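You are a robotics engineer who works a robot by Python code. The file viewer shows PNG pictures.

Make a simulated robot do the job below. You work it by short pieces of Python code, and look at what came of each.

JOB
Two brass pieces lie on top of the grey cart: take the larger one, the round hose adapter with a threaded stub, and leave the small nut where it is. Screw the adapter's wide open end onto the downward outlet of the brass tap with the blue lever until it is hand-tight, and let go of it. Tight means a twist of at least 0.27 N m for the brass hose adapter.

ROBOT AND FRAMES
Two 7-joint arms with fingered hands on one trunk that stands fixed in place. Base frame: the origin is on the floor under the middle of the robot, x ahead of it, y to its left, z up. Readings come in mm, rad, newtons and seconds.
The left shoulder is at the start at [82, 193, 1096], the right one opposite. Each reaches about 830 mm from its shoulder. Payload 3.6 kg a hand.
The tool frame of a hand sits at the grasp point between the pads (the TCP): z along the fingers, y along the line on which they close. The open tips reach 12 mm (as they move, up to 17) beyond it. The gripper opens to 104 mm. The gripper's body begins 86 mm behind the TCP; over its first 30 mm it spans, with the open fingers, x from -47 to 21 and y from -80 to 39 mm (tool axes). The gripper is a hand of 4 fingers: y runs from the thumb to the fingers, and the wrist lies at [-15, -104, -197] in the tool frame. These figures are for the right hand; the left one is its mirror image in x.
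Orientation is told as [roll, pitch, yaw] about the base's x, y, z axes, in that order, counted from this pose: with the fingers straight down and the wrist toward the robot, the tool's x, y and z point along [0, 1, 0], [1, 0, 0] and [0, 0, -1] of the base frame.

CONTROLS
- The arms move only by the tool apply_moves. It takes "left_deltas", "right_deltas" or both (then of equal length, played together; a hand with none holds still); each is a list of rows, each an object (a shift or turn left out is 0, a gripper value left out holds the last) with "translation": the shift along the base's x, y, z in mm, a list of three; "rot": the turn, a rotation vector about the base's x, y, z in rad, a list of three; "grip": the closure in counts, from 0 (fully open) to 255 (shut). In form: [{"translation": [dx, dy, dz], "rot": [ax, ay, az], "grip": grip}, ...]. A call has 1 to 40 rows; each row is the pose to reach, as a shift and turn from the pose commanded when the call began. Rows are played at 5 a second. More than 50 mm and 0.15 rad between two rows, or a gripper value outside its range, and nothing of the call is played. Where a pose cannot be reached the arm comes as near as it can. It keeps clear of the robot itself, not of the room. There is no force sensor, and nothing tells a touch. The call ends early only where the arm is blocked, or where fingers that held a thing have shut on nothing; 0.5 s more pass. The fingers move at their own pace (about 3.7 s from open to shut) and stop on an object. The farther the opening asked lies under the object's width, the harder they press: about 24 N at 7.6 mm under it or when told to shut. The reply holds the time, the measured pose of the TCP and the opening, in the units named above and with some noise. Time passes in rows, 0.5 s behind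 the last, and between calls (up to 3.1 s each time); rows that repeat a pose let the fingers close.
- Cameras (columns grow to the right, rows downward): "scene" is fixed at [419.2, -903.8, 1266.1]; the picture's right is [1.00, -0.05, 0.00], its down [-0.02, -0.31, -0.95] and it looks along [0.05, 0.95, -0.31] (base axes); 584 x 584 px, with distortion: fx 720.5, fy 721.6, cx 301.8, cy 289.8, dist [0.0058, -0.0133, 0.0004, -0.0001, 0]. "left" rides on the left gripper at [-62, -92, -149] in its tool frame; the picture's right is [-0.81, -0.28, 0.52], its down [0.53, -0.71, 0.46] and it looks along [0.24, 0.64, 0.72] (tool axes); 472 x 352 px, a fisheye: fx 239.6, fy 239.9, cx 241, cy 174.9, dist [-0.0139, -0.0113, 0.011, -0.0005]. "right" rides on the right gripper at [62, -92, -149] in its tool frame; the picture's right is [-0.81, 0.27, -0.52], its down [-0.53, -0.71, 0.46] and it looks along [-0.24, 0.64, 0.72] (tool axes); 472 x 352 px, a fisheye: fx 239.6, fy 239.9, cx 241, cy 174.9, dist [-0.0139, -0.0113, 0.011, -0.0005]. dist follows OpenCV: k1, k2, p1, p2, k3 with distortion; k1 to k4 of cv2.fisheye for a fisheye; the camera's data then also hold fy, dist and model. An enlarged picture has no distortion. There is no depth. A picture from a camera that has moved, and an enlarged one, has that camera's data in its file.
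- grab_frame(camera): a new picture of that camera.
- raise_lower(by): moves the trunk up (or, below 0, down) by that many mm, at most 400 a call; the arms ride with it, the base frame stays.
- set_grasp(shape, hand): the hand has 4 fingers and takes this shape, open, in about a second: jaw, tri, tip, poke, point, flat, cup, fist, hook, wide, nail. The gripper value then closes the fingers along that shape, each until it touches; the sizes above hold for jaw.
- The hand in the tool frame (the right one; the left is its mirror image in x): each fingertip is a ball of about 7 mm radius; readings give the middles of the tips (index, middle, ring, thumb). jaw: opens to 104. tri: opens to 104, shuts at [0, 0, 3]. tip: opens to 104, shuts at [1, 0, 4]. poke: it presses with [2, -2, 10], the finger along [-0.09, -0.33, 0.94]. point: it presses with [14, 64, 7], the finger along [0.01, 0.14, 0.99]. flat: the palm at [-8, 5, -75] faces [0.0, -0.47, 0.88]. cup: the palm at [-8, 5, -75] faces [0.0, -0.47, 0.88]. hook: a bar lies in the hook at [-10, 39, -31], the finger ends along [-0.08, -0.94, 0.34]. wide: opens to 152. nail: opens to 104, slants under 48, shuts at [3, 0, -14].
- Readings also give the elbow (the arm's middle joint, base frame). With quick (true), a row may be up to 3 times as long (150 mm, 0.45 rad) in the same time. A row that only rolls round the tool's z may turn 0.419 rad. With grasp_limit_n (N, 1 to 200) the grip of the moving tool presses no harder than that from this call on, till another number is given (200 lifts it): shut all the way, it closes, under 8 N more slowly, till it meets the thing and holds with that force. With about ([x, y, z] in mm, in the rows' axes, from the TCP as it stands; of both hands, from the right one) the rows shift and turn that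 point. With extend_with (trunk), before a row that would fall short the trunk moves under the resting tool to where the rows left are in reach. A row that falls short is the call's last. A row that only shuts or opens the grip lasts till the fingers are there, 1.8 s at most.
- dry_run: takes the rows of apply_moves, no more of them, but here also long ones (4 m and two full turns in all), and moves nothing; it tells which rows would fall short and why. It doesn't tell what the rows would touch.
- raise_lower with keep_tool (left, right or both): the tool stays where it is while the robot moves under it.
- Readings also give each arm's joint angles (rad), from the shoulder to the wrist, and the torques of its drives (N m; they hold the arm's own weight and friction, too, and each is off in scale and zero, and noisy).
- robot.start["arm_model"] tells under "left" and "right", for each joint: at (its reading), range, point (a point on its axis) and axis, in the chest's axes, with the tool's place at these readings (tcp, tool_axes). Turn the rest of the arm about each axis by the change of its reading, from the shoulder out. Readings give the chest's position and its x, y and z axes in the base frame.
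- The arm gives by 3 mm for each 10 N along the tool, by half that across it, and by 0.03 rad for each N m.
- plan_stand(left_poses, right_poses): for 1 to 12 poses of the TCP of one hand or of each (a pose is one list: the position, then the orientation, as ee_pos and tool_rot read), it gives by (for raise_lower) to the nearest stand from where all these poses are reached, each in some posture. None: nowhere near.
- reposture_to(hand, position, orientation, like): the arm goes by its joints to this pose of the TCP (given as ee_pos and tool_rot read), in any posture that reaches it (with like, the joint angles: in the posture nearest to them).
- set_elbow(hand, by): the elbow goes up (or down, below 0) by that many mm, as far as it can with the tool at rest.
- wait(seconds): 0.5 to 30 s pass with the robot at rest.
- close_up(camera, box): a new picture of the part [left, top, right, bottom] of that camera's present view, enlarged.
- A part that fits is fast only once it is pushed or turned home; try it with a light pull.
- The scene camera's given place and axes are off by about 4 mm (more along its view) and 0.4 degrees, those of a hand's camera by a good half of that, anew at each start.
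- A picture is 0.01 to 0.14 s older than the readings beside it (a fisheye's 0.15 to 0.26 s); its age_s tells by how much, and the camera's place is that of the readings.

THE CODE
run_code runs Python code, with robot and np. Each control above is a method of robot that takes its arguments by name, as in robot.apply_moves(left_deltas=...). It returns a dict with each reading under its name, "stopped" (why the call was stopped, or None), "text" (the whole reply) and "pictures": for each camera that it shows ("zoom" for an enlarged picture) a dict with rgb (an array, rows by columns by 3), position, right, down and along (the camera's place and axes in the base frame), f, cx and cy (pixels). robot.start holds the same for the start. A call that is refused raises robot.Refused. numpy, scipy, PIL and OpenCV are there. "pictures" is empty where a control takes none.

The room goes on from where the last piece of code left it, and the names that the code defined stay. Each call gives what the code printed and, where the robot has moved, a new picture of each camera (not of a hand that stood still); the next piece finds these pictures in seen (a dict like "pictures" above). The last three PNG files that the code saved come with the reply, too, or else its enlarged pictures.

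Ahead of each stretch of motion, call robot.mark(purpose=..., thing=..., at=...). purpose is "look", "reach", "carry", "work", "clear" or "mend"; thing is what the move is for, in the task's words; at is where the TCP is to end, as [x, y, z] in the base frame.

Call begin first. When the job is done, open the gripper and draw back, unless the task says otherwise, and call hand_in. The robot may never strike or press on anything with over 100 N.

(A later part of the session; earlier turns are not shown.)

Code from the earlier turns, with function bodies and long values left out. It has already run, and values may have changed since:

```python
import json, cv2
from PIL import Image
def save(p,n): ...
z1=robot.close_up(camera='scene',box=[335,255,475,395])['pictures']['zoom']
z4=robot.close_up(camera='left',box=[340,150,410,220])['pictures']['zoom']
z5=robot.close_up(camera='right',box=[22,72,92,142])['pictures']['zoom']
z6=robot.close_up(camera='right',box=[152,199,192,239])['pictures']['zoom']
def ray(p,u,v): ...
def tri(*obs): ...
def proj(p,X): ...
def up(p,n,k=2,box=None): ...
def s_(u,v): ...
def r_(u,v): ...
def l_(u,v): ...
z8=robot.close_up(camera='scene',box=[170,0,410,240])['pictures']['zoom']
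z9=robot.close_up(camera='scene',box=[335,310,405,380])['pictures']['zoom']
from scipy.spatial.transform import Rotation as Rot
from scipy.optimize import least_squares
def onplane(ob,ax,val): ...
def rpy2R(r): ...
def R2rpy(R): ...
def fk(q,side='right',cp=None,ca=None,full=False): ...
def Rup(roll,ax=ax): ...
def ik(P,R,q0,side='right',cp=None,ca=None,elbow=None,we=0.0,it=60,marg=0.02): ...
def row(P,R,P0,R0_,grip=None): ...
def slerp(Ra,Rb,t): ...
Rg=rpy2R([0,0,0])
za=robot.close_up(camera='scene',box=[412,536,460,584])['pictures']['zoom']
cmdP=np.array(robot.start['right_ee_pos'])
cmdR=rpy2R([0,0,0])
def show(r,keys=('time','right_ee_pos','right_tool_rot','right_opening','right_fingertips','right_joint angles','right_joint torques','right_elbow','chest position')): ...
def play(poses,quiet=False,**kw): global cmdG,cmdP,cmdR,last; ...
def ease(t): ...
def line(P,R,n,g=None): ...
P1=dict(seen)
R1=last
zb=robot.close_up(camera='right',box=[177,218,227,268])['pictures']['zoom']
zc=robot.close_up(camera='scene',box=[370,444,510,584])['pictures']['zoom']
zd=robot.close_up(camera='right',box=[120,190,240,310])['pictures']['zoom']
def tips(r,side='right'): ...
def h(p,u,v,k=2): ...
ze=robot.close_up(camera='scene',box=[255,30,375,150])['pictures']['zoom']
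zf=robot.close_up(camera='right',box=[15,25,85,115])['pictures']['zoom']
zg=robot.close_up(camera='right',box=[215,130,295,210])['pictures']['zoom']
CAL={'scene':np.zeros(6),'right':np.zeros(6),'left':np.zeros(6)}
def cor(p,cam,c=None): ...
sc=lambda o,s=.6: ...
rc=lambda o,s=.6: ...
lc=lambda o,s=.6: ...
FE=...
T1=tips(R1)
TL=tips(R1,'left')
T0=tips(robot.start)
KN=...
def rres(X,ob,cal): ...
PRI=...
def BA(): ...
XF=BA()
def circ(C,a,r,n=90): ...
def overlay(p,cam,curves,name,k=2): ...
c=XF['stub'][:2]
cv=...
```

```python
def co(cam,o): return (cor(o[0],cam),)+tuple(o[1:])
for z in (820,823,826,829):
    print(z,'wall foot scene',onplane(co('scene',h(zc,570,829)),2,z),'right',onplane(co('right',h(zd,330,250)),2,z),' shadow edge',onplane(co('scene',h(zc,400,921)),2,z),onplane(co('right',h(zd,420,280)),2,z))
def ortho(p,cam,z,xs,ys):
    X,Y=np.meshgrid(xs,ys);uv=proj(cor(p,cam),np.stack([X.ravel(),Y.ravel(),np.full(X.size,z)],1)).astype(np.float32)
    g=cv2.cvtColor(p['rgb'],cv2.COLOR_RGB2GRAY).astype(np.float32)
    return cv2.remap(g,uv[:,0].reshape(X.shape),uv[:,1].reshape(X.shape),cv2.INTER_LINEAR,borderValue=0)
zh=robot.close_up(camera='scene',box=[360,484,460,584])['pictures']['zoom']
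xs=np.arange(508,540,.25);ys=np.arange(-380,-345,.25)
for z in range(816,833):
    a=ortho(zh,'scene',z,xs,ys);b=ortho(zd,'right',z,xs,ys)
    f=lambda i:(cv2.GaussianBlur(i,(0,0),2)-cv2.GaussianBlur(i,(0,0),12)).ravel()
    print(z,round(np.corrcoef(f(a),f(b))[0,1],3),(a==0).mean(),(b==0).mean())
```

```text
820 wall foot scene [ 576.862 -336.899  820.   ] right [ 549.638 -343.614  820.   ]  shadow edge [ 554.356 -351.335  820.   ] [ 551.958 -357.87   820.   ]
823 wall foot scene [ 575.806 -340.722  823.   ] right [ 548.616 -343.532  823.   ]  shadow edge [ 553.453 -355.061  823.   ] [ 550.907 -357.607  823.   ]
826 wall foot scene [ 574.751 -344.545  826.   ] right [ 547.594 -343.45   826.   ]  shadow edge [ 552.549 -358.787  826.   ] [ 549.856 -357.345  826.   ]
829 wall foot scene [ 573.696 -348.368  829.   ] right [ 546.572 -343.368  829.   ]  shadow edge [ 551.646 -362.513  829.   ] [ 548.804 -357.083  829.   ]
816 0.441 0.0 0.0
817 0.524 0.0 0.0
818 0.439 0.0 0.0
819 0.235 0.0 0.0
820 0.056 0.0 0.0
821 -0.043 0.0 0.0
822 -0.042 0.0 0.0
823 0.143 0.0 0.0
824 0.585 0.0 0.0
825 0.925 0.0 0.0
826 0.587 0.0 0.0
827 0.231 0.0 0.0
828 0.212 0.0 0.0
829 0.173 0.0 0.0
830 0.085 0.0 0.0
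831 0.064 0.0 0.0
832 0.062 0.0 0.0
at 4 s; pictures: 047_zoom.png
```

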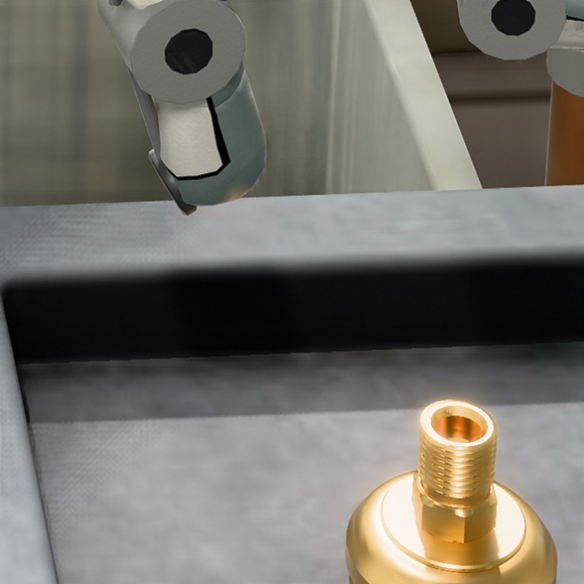

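```python
robot.mark(purpose='reach',thing='brass hose adapter',at=[559,-401,837])
r=play(line([558.0,-400.8,837.2],Rg,7,g=155))
zi=robot.close_up(camera='right',box=[190,175,280,265])['pictures']['zoom']; up(zi,'a.png',2)
print(tips(r))
```

```text
stopped: None
   time 5.8
   right_ee_pos [559.0, -399.7, 837.3]
   right_tool_rot [0.002, 0.001, -0.001]
   right_opening 39.2
   right_fingertips [[7.8, 27.3, 4.1], [-9.0, 28.0, 4.4], [-25.2, -6.8, -55.7], [-0.7, -27.3, 3.8]]
   right_joint angles [-0.236, 2.033, 0.33, 1.71, 1.395, -0.44, 0.679]
   right_joint torques [11.61, 7.6, 6.63, -2.3, -0.22, 0.61, 0.09]
   right_elbow [206.5, -469.6, 1180.3]
   chest position [65.9, -0.0, 1108.0]
  err pos [1.  1.1 0.1] rot [ 0.002  0.001 -0.001]
[[ 586.304 -391.919  833.188]
 [ 586.987 -408.719  832.854]
 [ 552.23  -425.005  892.956]
 [ 531.696 -400.365  833.526]]
at 6 s; pictures: scene, right, a.png
```

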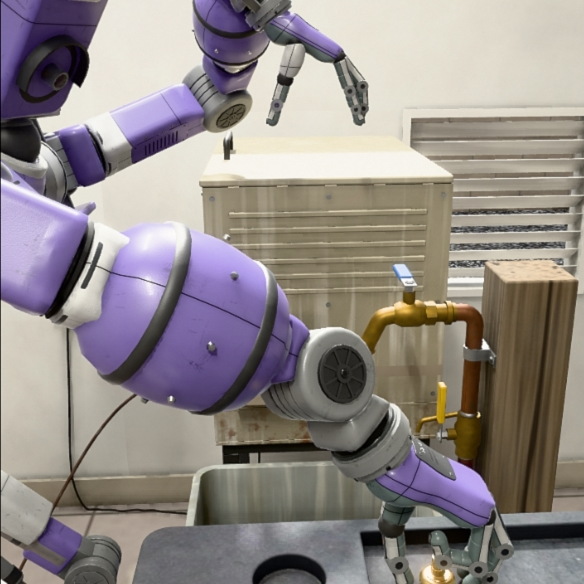

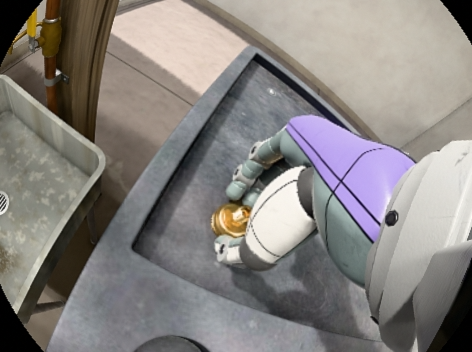

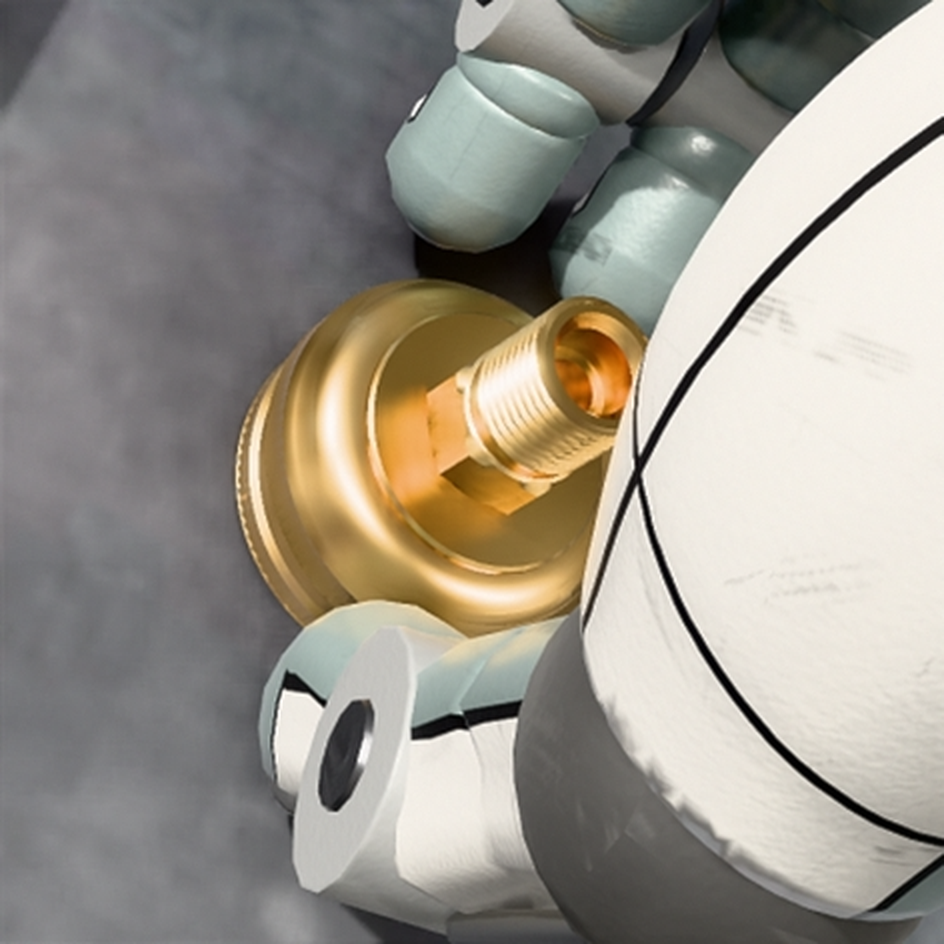

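```python
R2=last
cv=[circ(np.r_[560.05,-401,z],[0,0,1],r) for z,r in ((857,5.4),(840,10.5),(835,15.3),(825,15.3))]
overlay(zi,'right',cv+[tips(R2)],'a.png')
zj=robot.close_up(camera='scene',box=[385,484,485,584])['pictures']['zoom']; overlay(zj,'scene',cv,'b.png')
```

```text
at 6 s; pictures: a.png, b.png
```

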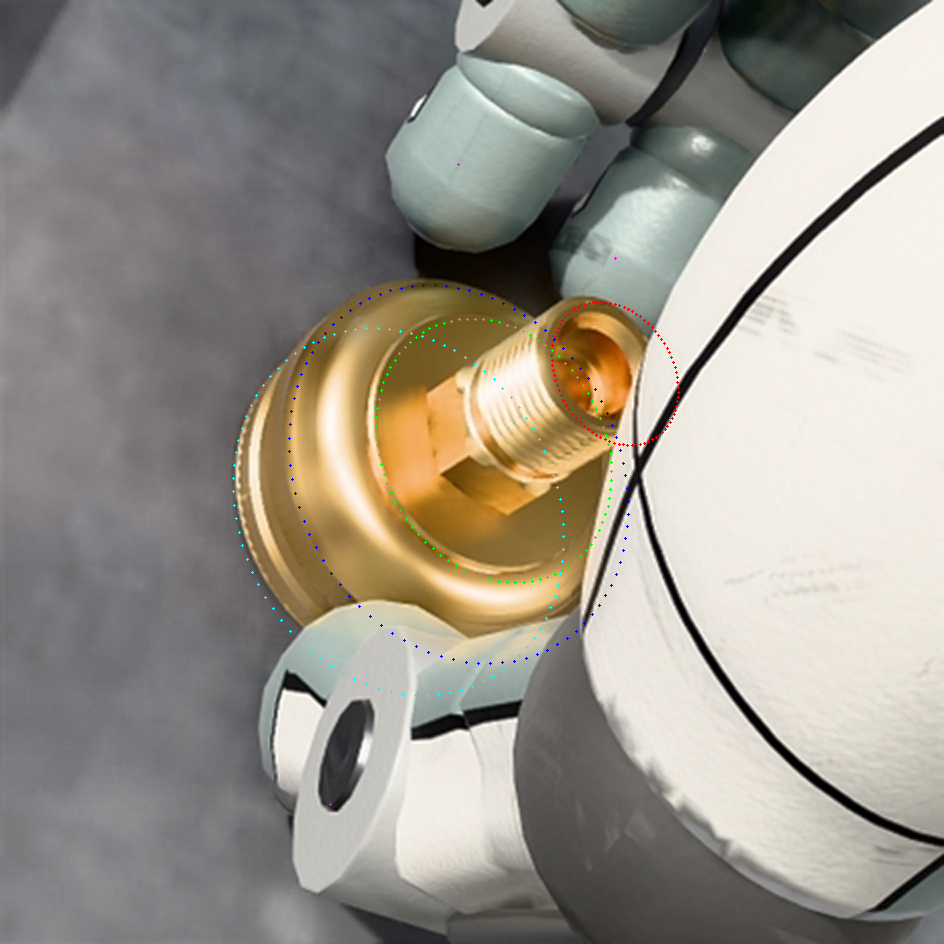

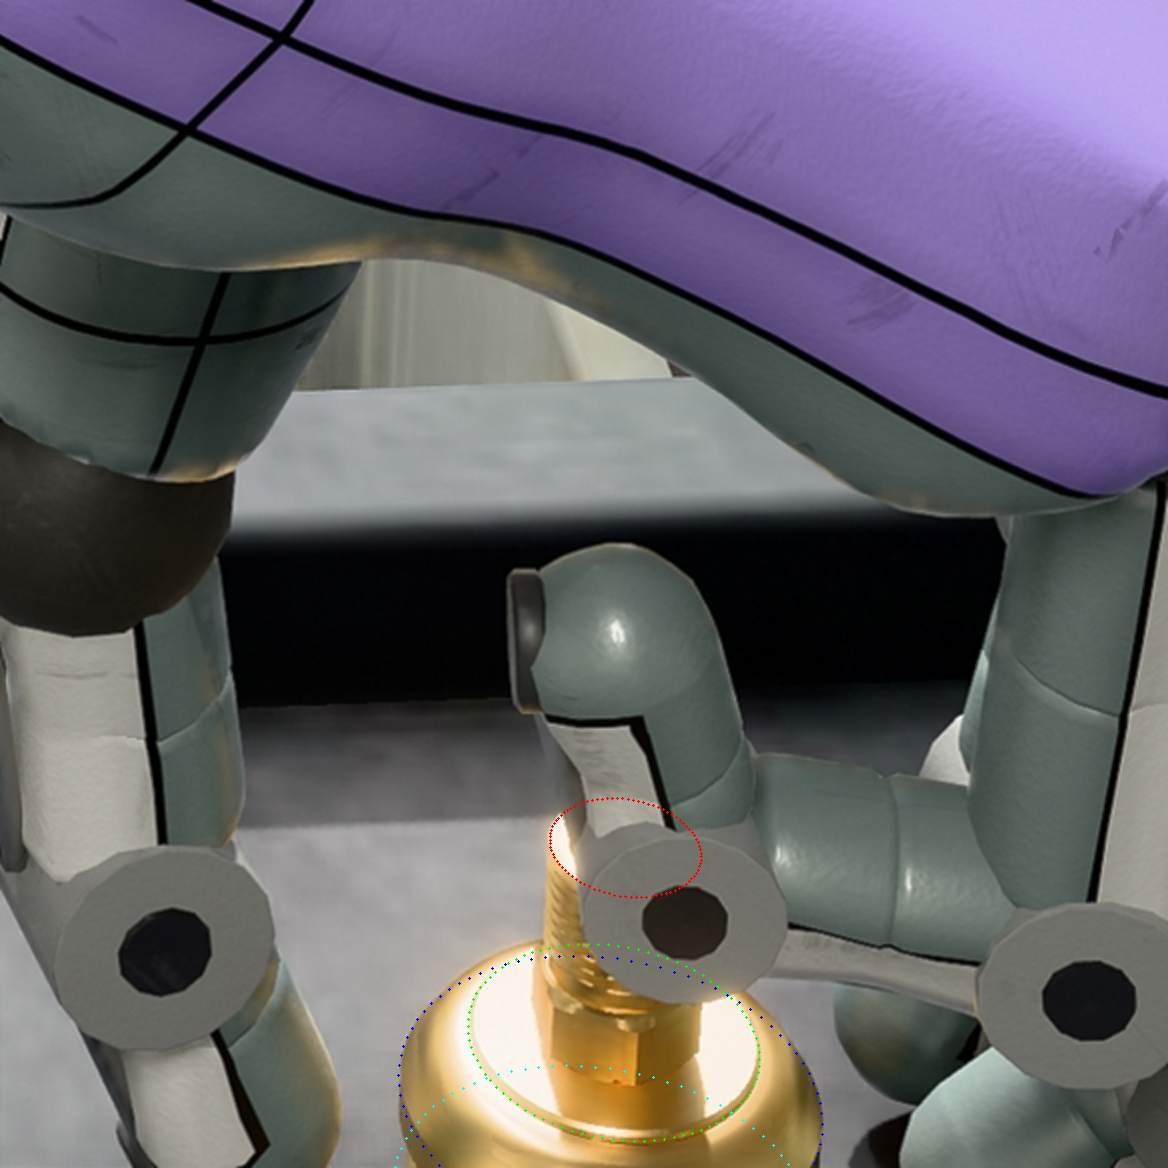

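```python
Pg=cmdP+[0.2,-0.4,-0.7]
r=play([(Pg,Rg,175),(Pg,Rg,255)])
zi=robot.close_up(camera='right',box=[190,175,280,265])['pictures']['zoom']
overlay(zi,'right',cv+[tips(r)],'a.png');print(tips(r));RG=r
```

```text
stopped: None
   time 7.3
   right_ee_pos [558.4, -402.6, 835.7]
   right_tool_rot [0.002, -0.001, -0.001]
   right_opening 23.9
   right_fingertips [[8.6, 20.9, 3.9], [-9.3, 17.9, 3.2], [-24.8, -5.5, -62.0], [1.6, -17.0, 2.4]]
   right_joint angles [-0.237, 2.033, 0.33, 1.707, 1.395, -0.438, 0.675]
   right_joint torques [12.02, 7.19, 5.82, -1.59, -0.08, 0.43, 0.08]
   right_elbow [207.4, -467.6, 1177.1]
   chest position [65.9, -0.0, 1108.0]
  err pos [ 0.2 -1.4 -0.8] rot [ 0.002 -0.001 -0.001]
[[ 579.312 -394.013  831.838]
 [ 576.294 -411.911  832.499]
 [ 552.813 -427.518  897.645]
 [ 541.404 -400.978  833.286]]
at 7 s; pictures: scene, right, a.png
```

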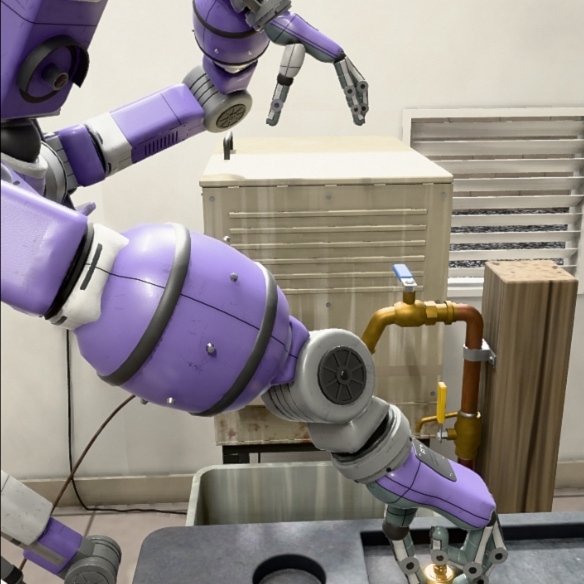

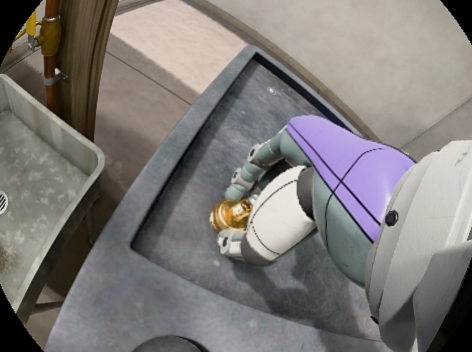

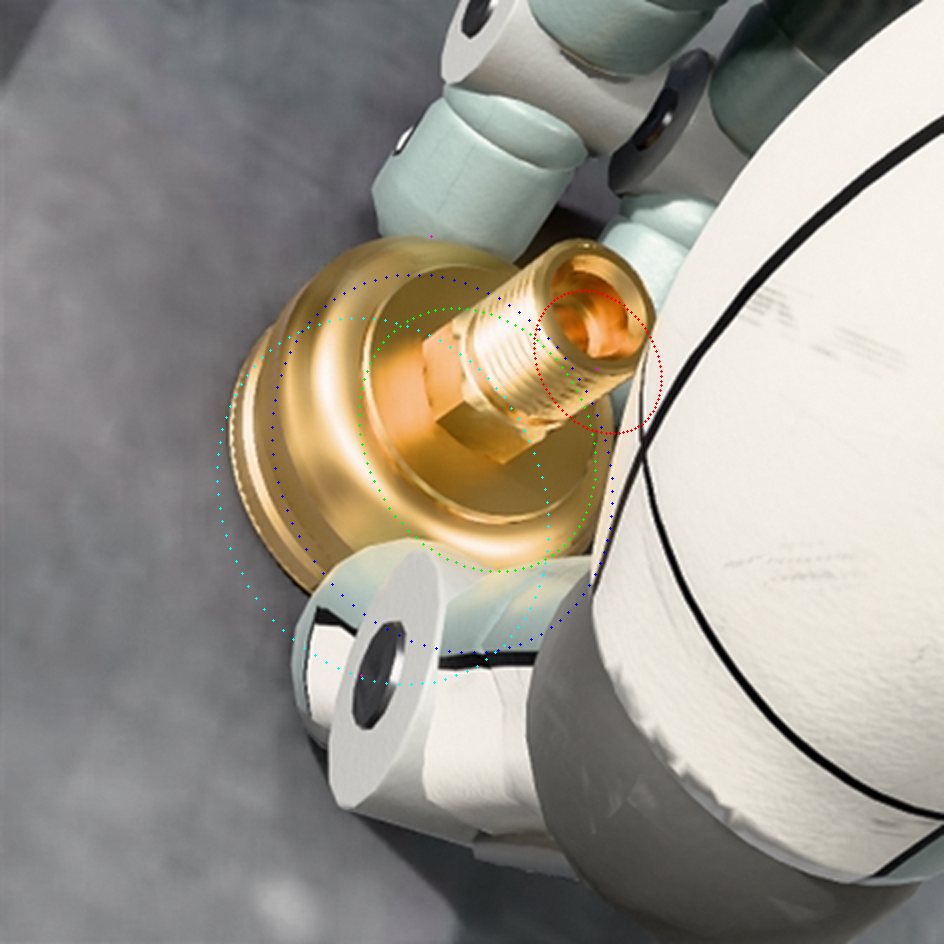

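```python
zj=robot.close_up(camera='scene',box=[385,484,485,584])['pictures']['zoom']
cv=[circ(np.r_[563,-401.2,z],[0,0,1],r) for z,r in ((857,5.4),(840,10.5),(835,15.3),(825,15.3))]
overlay(zj,'scene',cv,'b.png')
zi=robot.close_up(camera='right',box=[200,183,264,247])['pictures']['zoom']
overlay(zi,'right',cv+[tips(r)],'a.png')
```

```text
at 7 s; pictures: b.png, a.png
```

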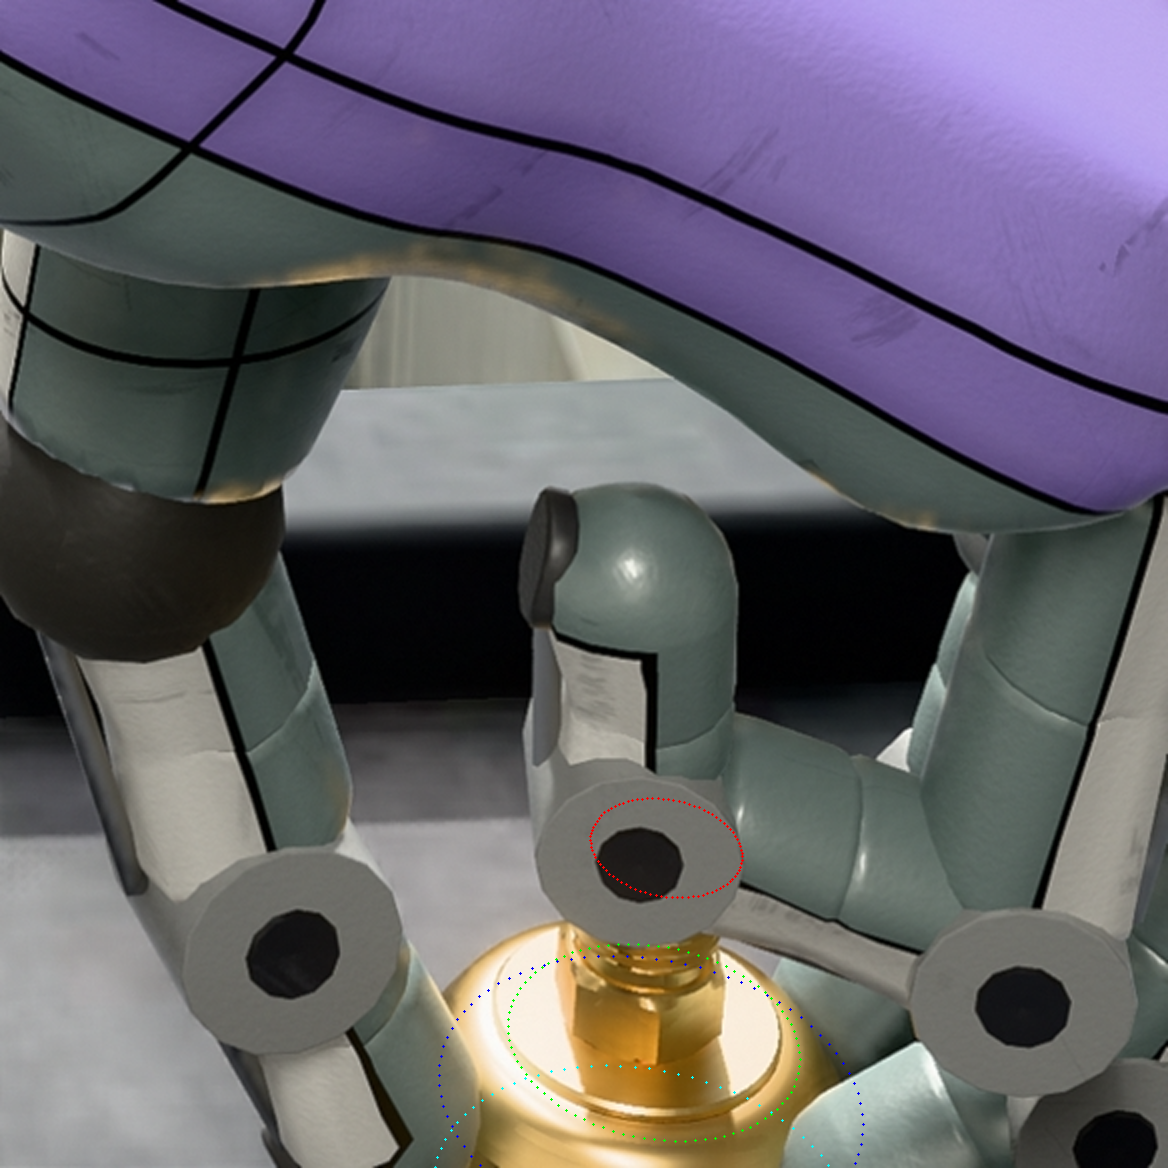

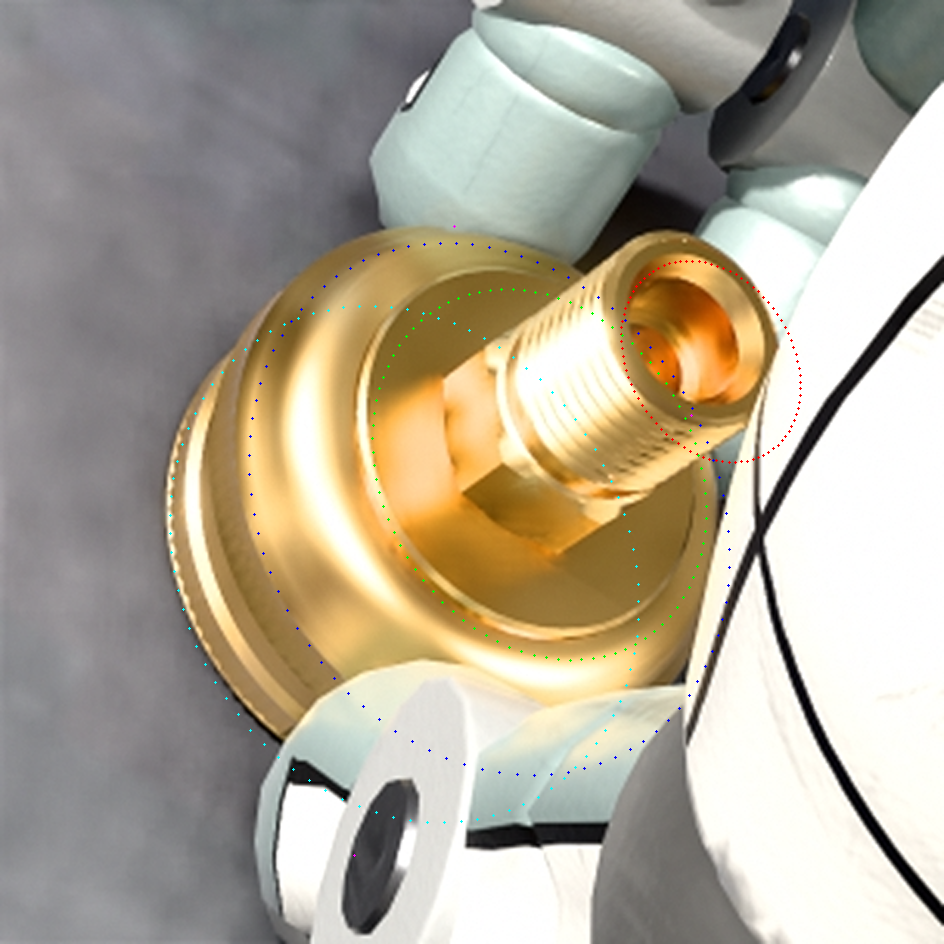

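```python
def plane_n(cam,p,a,b):
    q=cor(p,cam);n=np.cross(ray(q,*a)[1],ray(q,*b)[1]);return n/np.linalg.norm(n)
ns=[plane_n('scene',z9,(203,250),(305,55)),plane_n('scene',z9,(329,318),(424,135))]
for n in ns:
    d=np.cross(n,[0,1,0]);d*=np.sign(d[2])/np.linalg.norm(d);print(d,np.degrees(np.arctan2(d[0],d[2])))
def tapcurves(O,a): return [circ(O,a,12.2),circ(O+10.5*a,a,12.2),circ(O+10.5*a,a,14.3),circ(O+13.5*a,a,14.3),circ(O+40*a,a,11.2)]
a_=np.array([np.sin(np.radians(25)),0,np.cos(np.radians(25))]);O=XF['collar']-12*a_;print(O)
overlay(z9,'scene',tapcurves(O,a_),'a.png');overlay(z4,'left',tapcurves(O,a_),'b.png',3);overlay(z5,'right',tapcurves(O,a_),'c.png',3)
```

```text
[ 0.43  -0.     0.903] 25.459595647038196
[ 0.421 -0.     0.907] 24.905975018768345
[539.373 -51.326 890.967]
at 7 s; pictures: a.png, b.png, c.png
```

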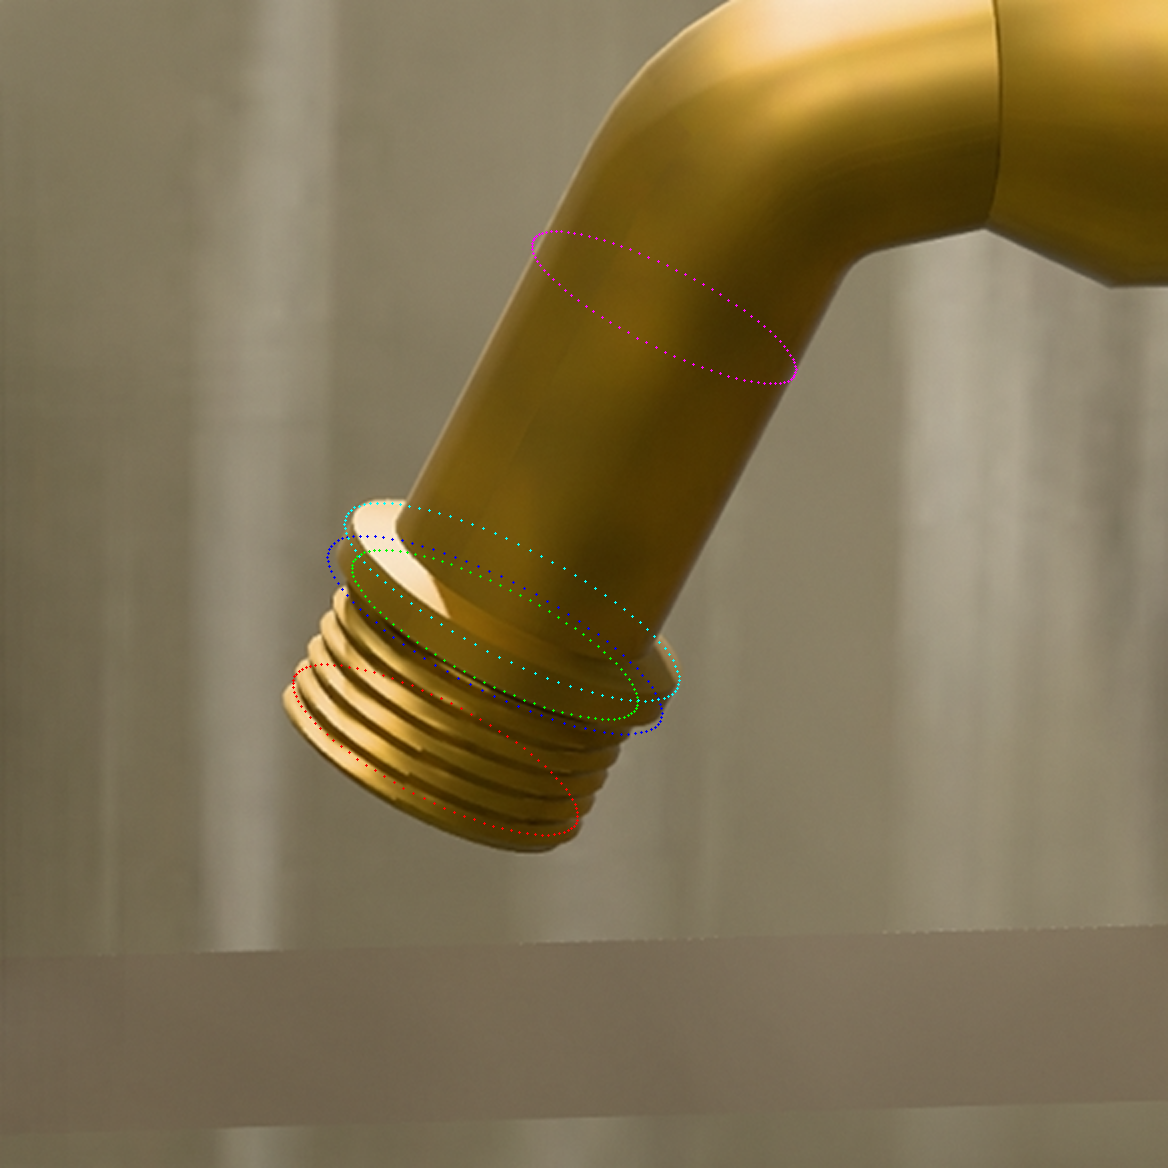

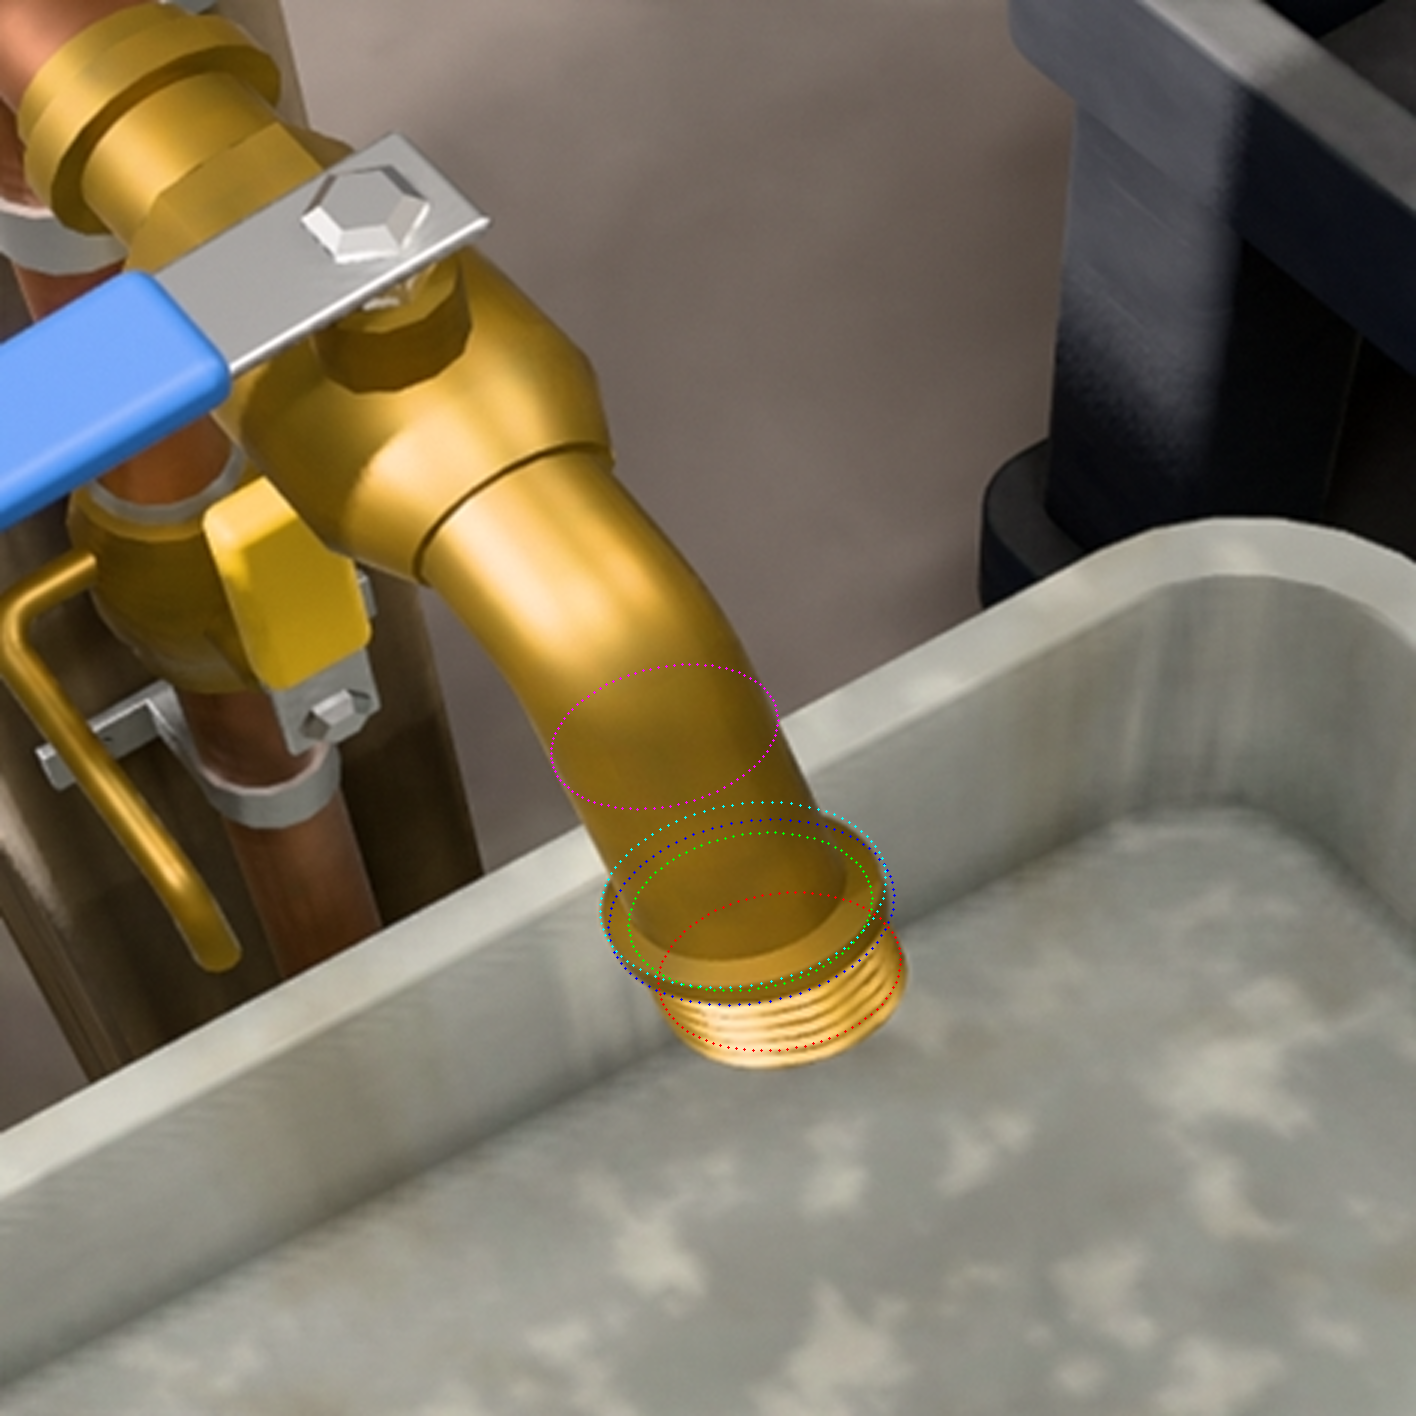

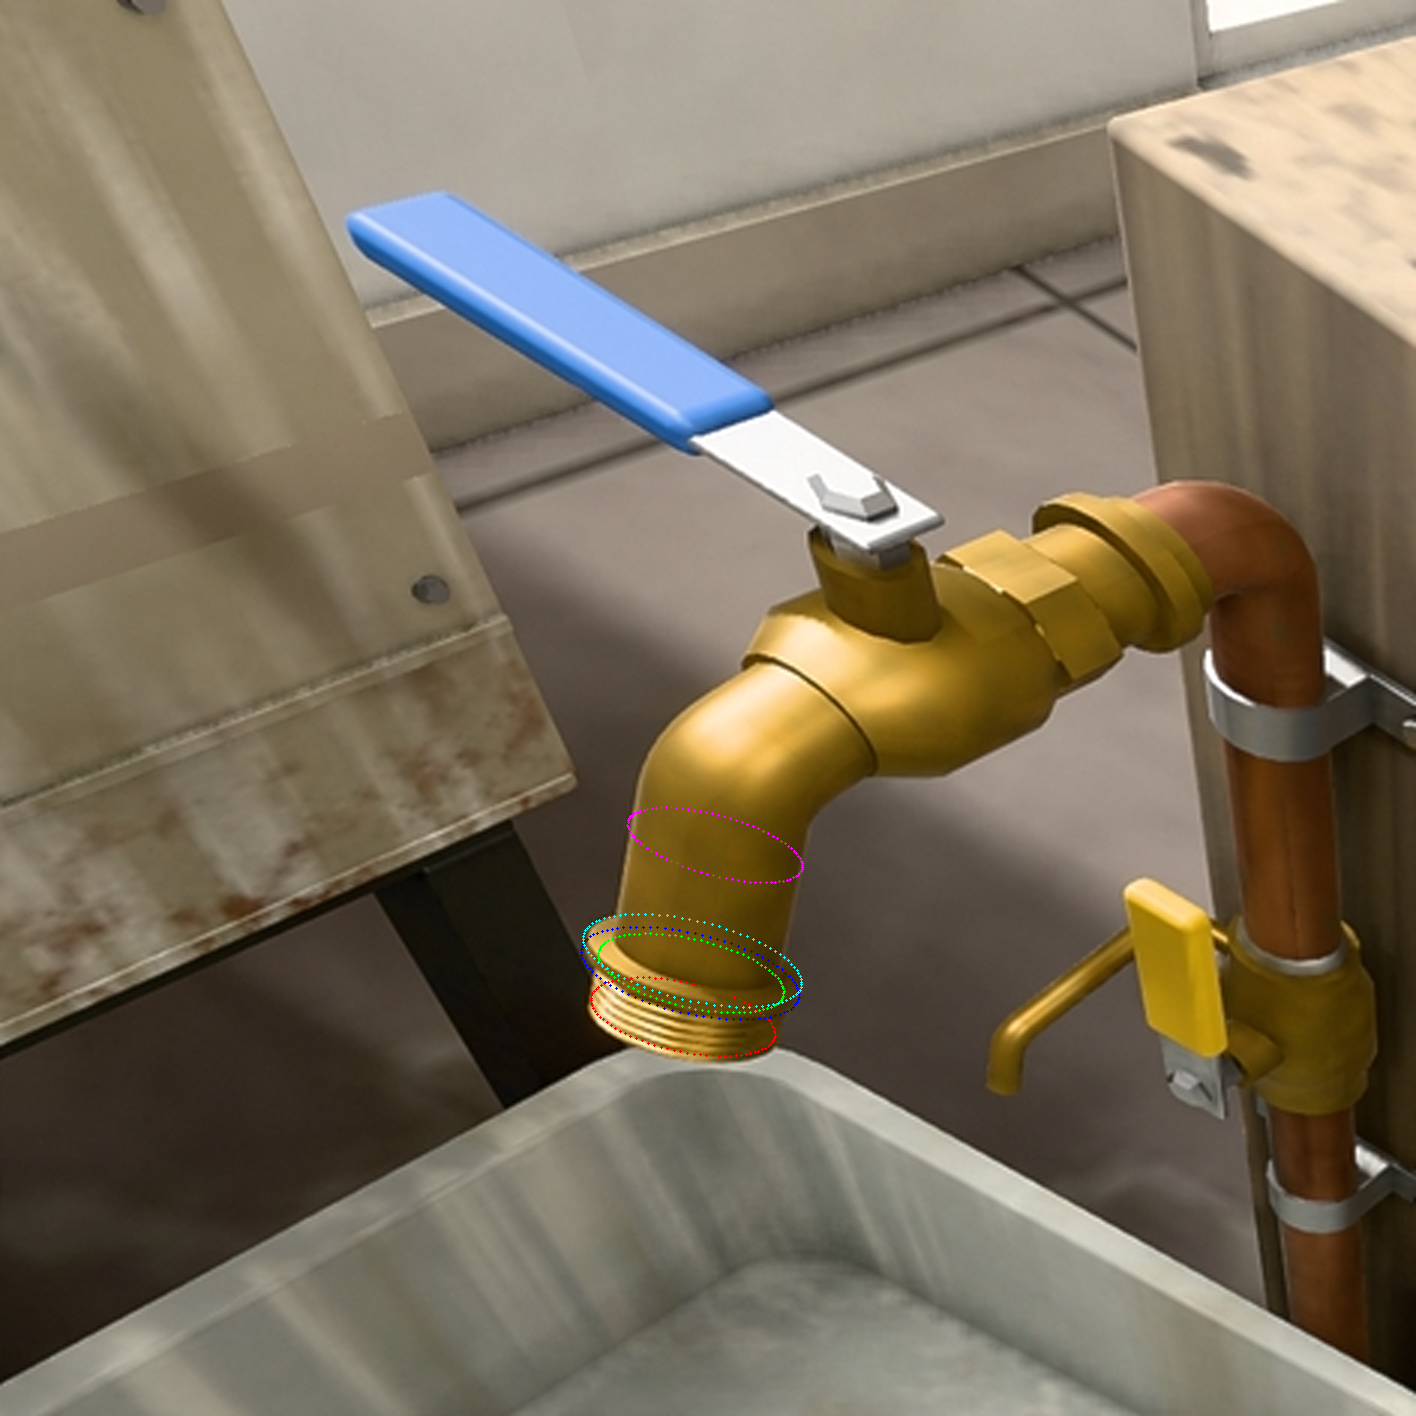

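```python
from scipy.interpolate import PchipInterpolator, CubicSpline
ax=np.array([np.sin(np.radians(25.1)),0,np.cos(np.radians(25.1))]);O=np.array([538.6,-51.3,889.3])
WT=np.array([-15,-104,-197.])
BOX={'cart':([308,-900,0],[845,-324,843]),'cab':([325,195,600],[715,700,1082]),'box':([352,138,715],[510,200,828]),
'rimN':([298,-232,480],[312,128,632]),'rimR':([298,-232,480],[662,-218,632]),'rimL':([298,114,480],[662,128,632]),'post':([640,-96,0],[797,-6,1000]),'tap':([545,-70,925],[700,20,995])}
def dbox(X,b): return np.linalg.norm(np.maximum(np.maximum(np.array(b[0])-X,X-np.array(b[1])),0),axis=1)
def spheres(q,cp=None,ca=None):
    P,R,pts,axs=fk(q,'right',cp,ca,True);X=[];r=[]
    for t in np.linspace(0,1,5): X.append(pts[1]+t*(pts[3]-pts[1]));r.append(55)
    for d,rr in ((0,48),(50,45),(90,58),(130,60),(170,55),(210,42)): X.append(pts[5]-d*axs[4]);r.append(rr)
    for c,rr in (((-15,-70,-150),42),((-12,-30,-115),42),((-12,15,-85),38),((62,-92,-149),30),((0,0,-15),28)): X.append(P+R@np.array(c));r.append(rr)
    return np.array(X),np.array(r)
def clear(q,cp=None,ca=None):
    X,r=spheres(q,cp,ca);return {k:int((dbox(X,b)-r).min()) for k,b in BOX.items()}
def sim(poses,q,every=1):
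    for i,(P,R,g) in enumerate(poses):
        q,ep,er,pts=ik(P,R,q,marg=0.0)
        if i%every==0 or i==len(poses)-1: print(i,P.round(),q.round(2),round(ep,1),'el',pts[3].round(),{k:v for k,v in clear(q).items() if v<70})
    return q
roll0=np.radians(-70);Rpre=Rup(roll0,ax);Ppre=O-36*ax
Pz=cmdP.copy()
ts=[0,.16,.36,.58,.8,1]
wp=np.array([Pz,Pz+[-3,5,60],[535,-305,950],[495,-170,935],[490,-72,872],Ppre])
fr=[0,.02,.26,.56,.86,1]
spP=CubicSpline(ts,wp,bc_type=((1,[0,0,250]),(1,[100,0,0])));spR=PchipInterpolator(ts,fr)
rv=Rot.from_matrix(Rpre@Rg.T).as_rotvec();print(rv,np.linalg.norm(rv))
N=36;tt=np.linspace(0,1,N+1)[1:];tt=0.75*tt+0.25*ease(tt)
carry=[(spP(t),Rot.from_rotvec(rv*float(spR(t))).as_matrix()@Rg,None) for t in tt]
print(max(np.linalg.norm(carry[i+1][0]-carry[i][0]) for i in range(N-1)),np.diff(spR(tt)).max()*np.linalg.norm(rv))
qe=sim(carry,last['right_joint angles'],2)
stroke=[(O-8*ax,Rup(np.radians(d),ax),None) for d in list(range(-70,121,5))+list(range(115,-71,-5))]
sim(stroke,qe,4)
print(robot.dry_run(right_deltas=[row(P,R,cmdP,cmdR) for P,R,g in carry])['text'])
```

```text
[ 2.33  -1.632 -0.519] 2.8916761915580063
20.544612916914673 0.13307122588145137
0 [ 558. -401.  842.] [-0.22  2.03  0.33  1.72  1.41 -0.45  0.66] 0.0 el [ 206. -469. 1180.] {'cart': -13}
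2 [ 558. -402.  859.] [-0.16  2.01  0.32  1.72  1.46 -0.49  0.61] 0.0 el [ 197. -471. 1183.] {'cart': 2}
4 [ 557. -402.  879.] [-0.09  1.98  0.32  1.74  1.5  -0.53  0.57] 0.0 el [ 186. -475. 1184.] {'cart': 22}
6 [ 555. -394.  901.] [-0.02  1.95  0.32  1.77  1.52 -0.57  0.57] 0.0 el [ 175. -479. 1185.] {'cart': 44}
8 [ 551. -376.  920.] [ 0.08  1.85  0.31  1.85  1.48 -0.57  0.63] 0.0 el [ 152. -490. 1168.] {'cart': 64}
10 [ 545. -348.  937.] [ 0.21  1.64  0.29  1.96  1.34 -0.55  0.77] 0.0 el [ 120. -503. 1116.] {}
12 [ 537. -314.  948.] [ 0.26  1.37  0.32  2.09  1.12 -0.55  0.94] 0.0 el [  92. -500. 1037.] {}
14 [ 527. -276.  954.] [ 0.29  1.11  0.29  2.22  0.87 -0.53  1.12] 0.0 el [  73. -476.  964.] {}
16 [ 515. -237.  952.] [ 0.31  0.79  0.23  2.31  0.65 -0.47  1.18] 0.0 el [  54. -419.  882.] {'cart': 62}
18 [ 503. -199.  945.] [ 0.28  0.47  0.13  2.32  0.49 -0.3   1.15] 0.0 el [  30. -339.  825.] {'cart': 37}
20 [ 493. -162.  932.] [ 0.24  0.24  0.01  2.23  0.41 -0.01  1.1 ] 0.0 el [  11. -266.  801.] {'cart': 48}
22 [ 487. -129.  914.] [ 0.25  0.08 -0.13  2.04  0.39  0.35  1.09] 0.0 el [  10. -214.  793.] {}
24 [ 485. -101.  895.] [ 0.32 -0.04 -0.24  1.79  0.39  0.71  1.14] 0.0 el [  32. -174.  789.] {'tap': 61}
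26 [487. -80. 878.] [ 0.43 -0.14 -0.29  1.52  0.4   1.01  1.22] 0.0 el [  65. -140.  789.] {'rimN': 41, 'tap': 61}
28 [494. -65. 867.] [ 0.54 -0.23 -0.3   1.29  0.42  1.22  1.3 ] 0.0 el [ 101. -115.  794.] {'rimN': 31, 'tap': 63}
30 [504. -57. 860.] [ 0.66 -0.29 -0.28  1.08  0.45  1.39  1.37] 0.0 el [136. -95. 804.] {'rimN': 27, 'rimL': 66, 'tap': 63}
32 [513. -53. 858.] [ 0.77 -0.34 -0.26  0.9   0.48  1.52  1.45] 0.0 el [168. -82. 817.] {'box': 59, 'rimN': 29, 'rimL': 48, 'tap': 61}
34 [521. -51. 857.] [ 0.87 -0.37 -0.23  0.75  0.52  1.62  1.51] 0.0 el [194. -73. 830.] {'box': 46, 'rimN': 37, 'rimL': 37, 'tap': 59}
35 [523. -51. 857.] [ 0.91 -0.38 -0.22  0.69  0.53  1.66  1.53] 0.0 el [203. -70. 835.] {'box': 42, 'rimN': 42, 'rimL': 35, 'tap': 58}
0 [535. -51. 882.] [ 0.89 -0.39 -0.22  0.81  0.53  1.56  1.48] 0.0 el [198. -69. 833.] {'box': 38, 'rimN': 60, 'rimL': 53, 'tap': 30}
4 [535. -51. 882.] [ 0.72 -0.32 -0.33  1.11  0.58  1.25  1.66] 0.0 el [153. -85. 811.] {'box': 51, 'rimN': 55, 'tap': 30}
8 [535. -51. 882.] [ 0.62 -0.21 -0.42  1.34  0.67  1.    1.86] 0.0 el [ 124. -115.  796.] {'rimN': 57, 'tap': 30}
12 [535. -51. 882.] [ 0.58 -0.06 -0.51  1.49  0.75  0.8   2.11] 0.0 el [ 111. -159.  787.] {'rimN': 60, 'tap': 30}
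16 [535. -51. 882.] [ 0.61  0.13 -0.61  1.58  0.82  0.7   2.41] 0.0 el [ 118. -215.  787.] {'rimN': 62, 'tap': 30}
20 [535. -51. 882.] [ 0.71  0.32 -0.77  1.59  0.83  0.72  2.8 ] 0.0 el [ 145. -273.  801.] {'rimN': 63, 'tap': 30}
24 [535. -51. 882.] [ 1.29  0.58 -1.61  1.53  1.31  1.2   3.  ] 0.0 el [ 263. -339.  887.] {'cart': -10, 'tap': 30}
28 [535. -51. 882.] [ 1.9   0.78 -2.27  1.59  1.4   1.44  3.  ] 113.2 el [ 308. -397. 1021.] {'cart': -28, 'tap': 46}
32 [535. -51. 882.] [ 1.87  0.32 -2.57  1.79  1.59  1.89  3.  ] 109.7 el [ 366. -276.  992.] {'cart': 63}
36 [535. -51. 882.] [ 1.83  0.25 -2.57  1.81  1.41  2.01  3.  ] 163.8 el [ 367. -253.  980.] {}
40 [535. -51. 882.] [ 1.83  0.25 -2.57  1.81  1.41  2.01  3.  ] 163.8 el [ 367. -253.  980.] {}
44 [535. -51. 882.] [ 1.87  0.32 -2.57  1.79  1.59  1.89  3.  ] 109.7 el [ 366. -276.  992.] {'cart': 63}
48 [535. -51. 882.] [ 2.05  0.63 -2.57  1.58  1.59  1.65  3.  ] 107.7 el [ 341. -363. 1047.] {'cart': -13, 'tap': 41}
52 [535. -51. 882.] [ 1.5   0.54 -1.93  1.53  1.51  1.4   2.97] 0.0 el [ 302. -331.  921.] {'cart': 0, 'tap': 30}
56 [535. -51. 882.] [ 1.44  0.51 -1.85  1.59  1.68  1.43  2.55] 0.0 el [ 295. -321.  906.] {'cart': 9, 'tap': 30}
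60 [535. -51. 882.] [ 1.38  0.44 -1.77  1.58  1.81  1.54  2.18] 0.0 el [ 291. -299.  889.] {'cart': 0, 'tap': 30}
64 [535. -51. 882.] [ 1.33  0.33 -1.7   1.49  1.87  1.69  1.87] 0.0 el [ 290. -268.  874.] {'cart': 11, 'tap': 30}
68 [535. -51. 882.] [ 1.31  0.22 -1.65  1.34  1.89  1.84  1.62] 0.0 el [ 290. -232.  865.] {'cart': 41, 'tap': 30}
72 [535. -51. 882.] [ 1.3   0.09 -1.6   1.12  1.89  1.98  1.41] 0.0 el [ 291. -192.  863.] {'box': 51, 'tap': 30}
76 [535. -51. 882.] [ 1.22 -0.06 -1.36  0.81  1.67  2.01  1.25] 0.0 el [ 275. -146.  854.] {'box': 38, 'rimL': 53, 'tap': 30}
every row is in reach
right fingertips at the last pose, as now bent (base frame): [[525.0, -74.0, 861.0], [538.0, -65.0, 854.0], [517.0, -36.0, 792.0], [519.0, -36.0, 862.0]]
at 7 s; pictures: scene
```

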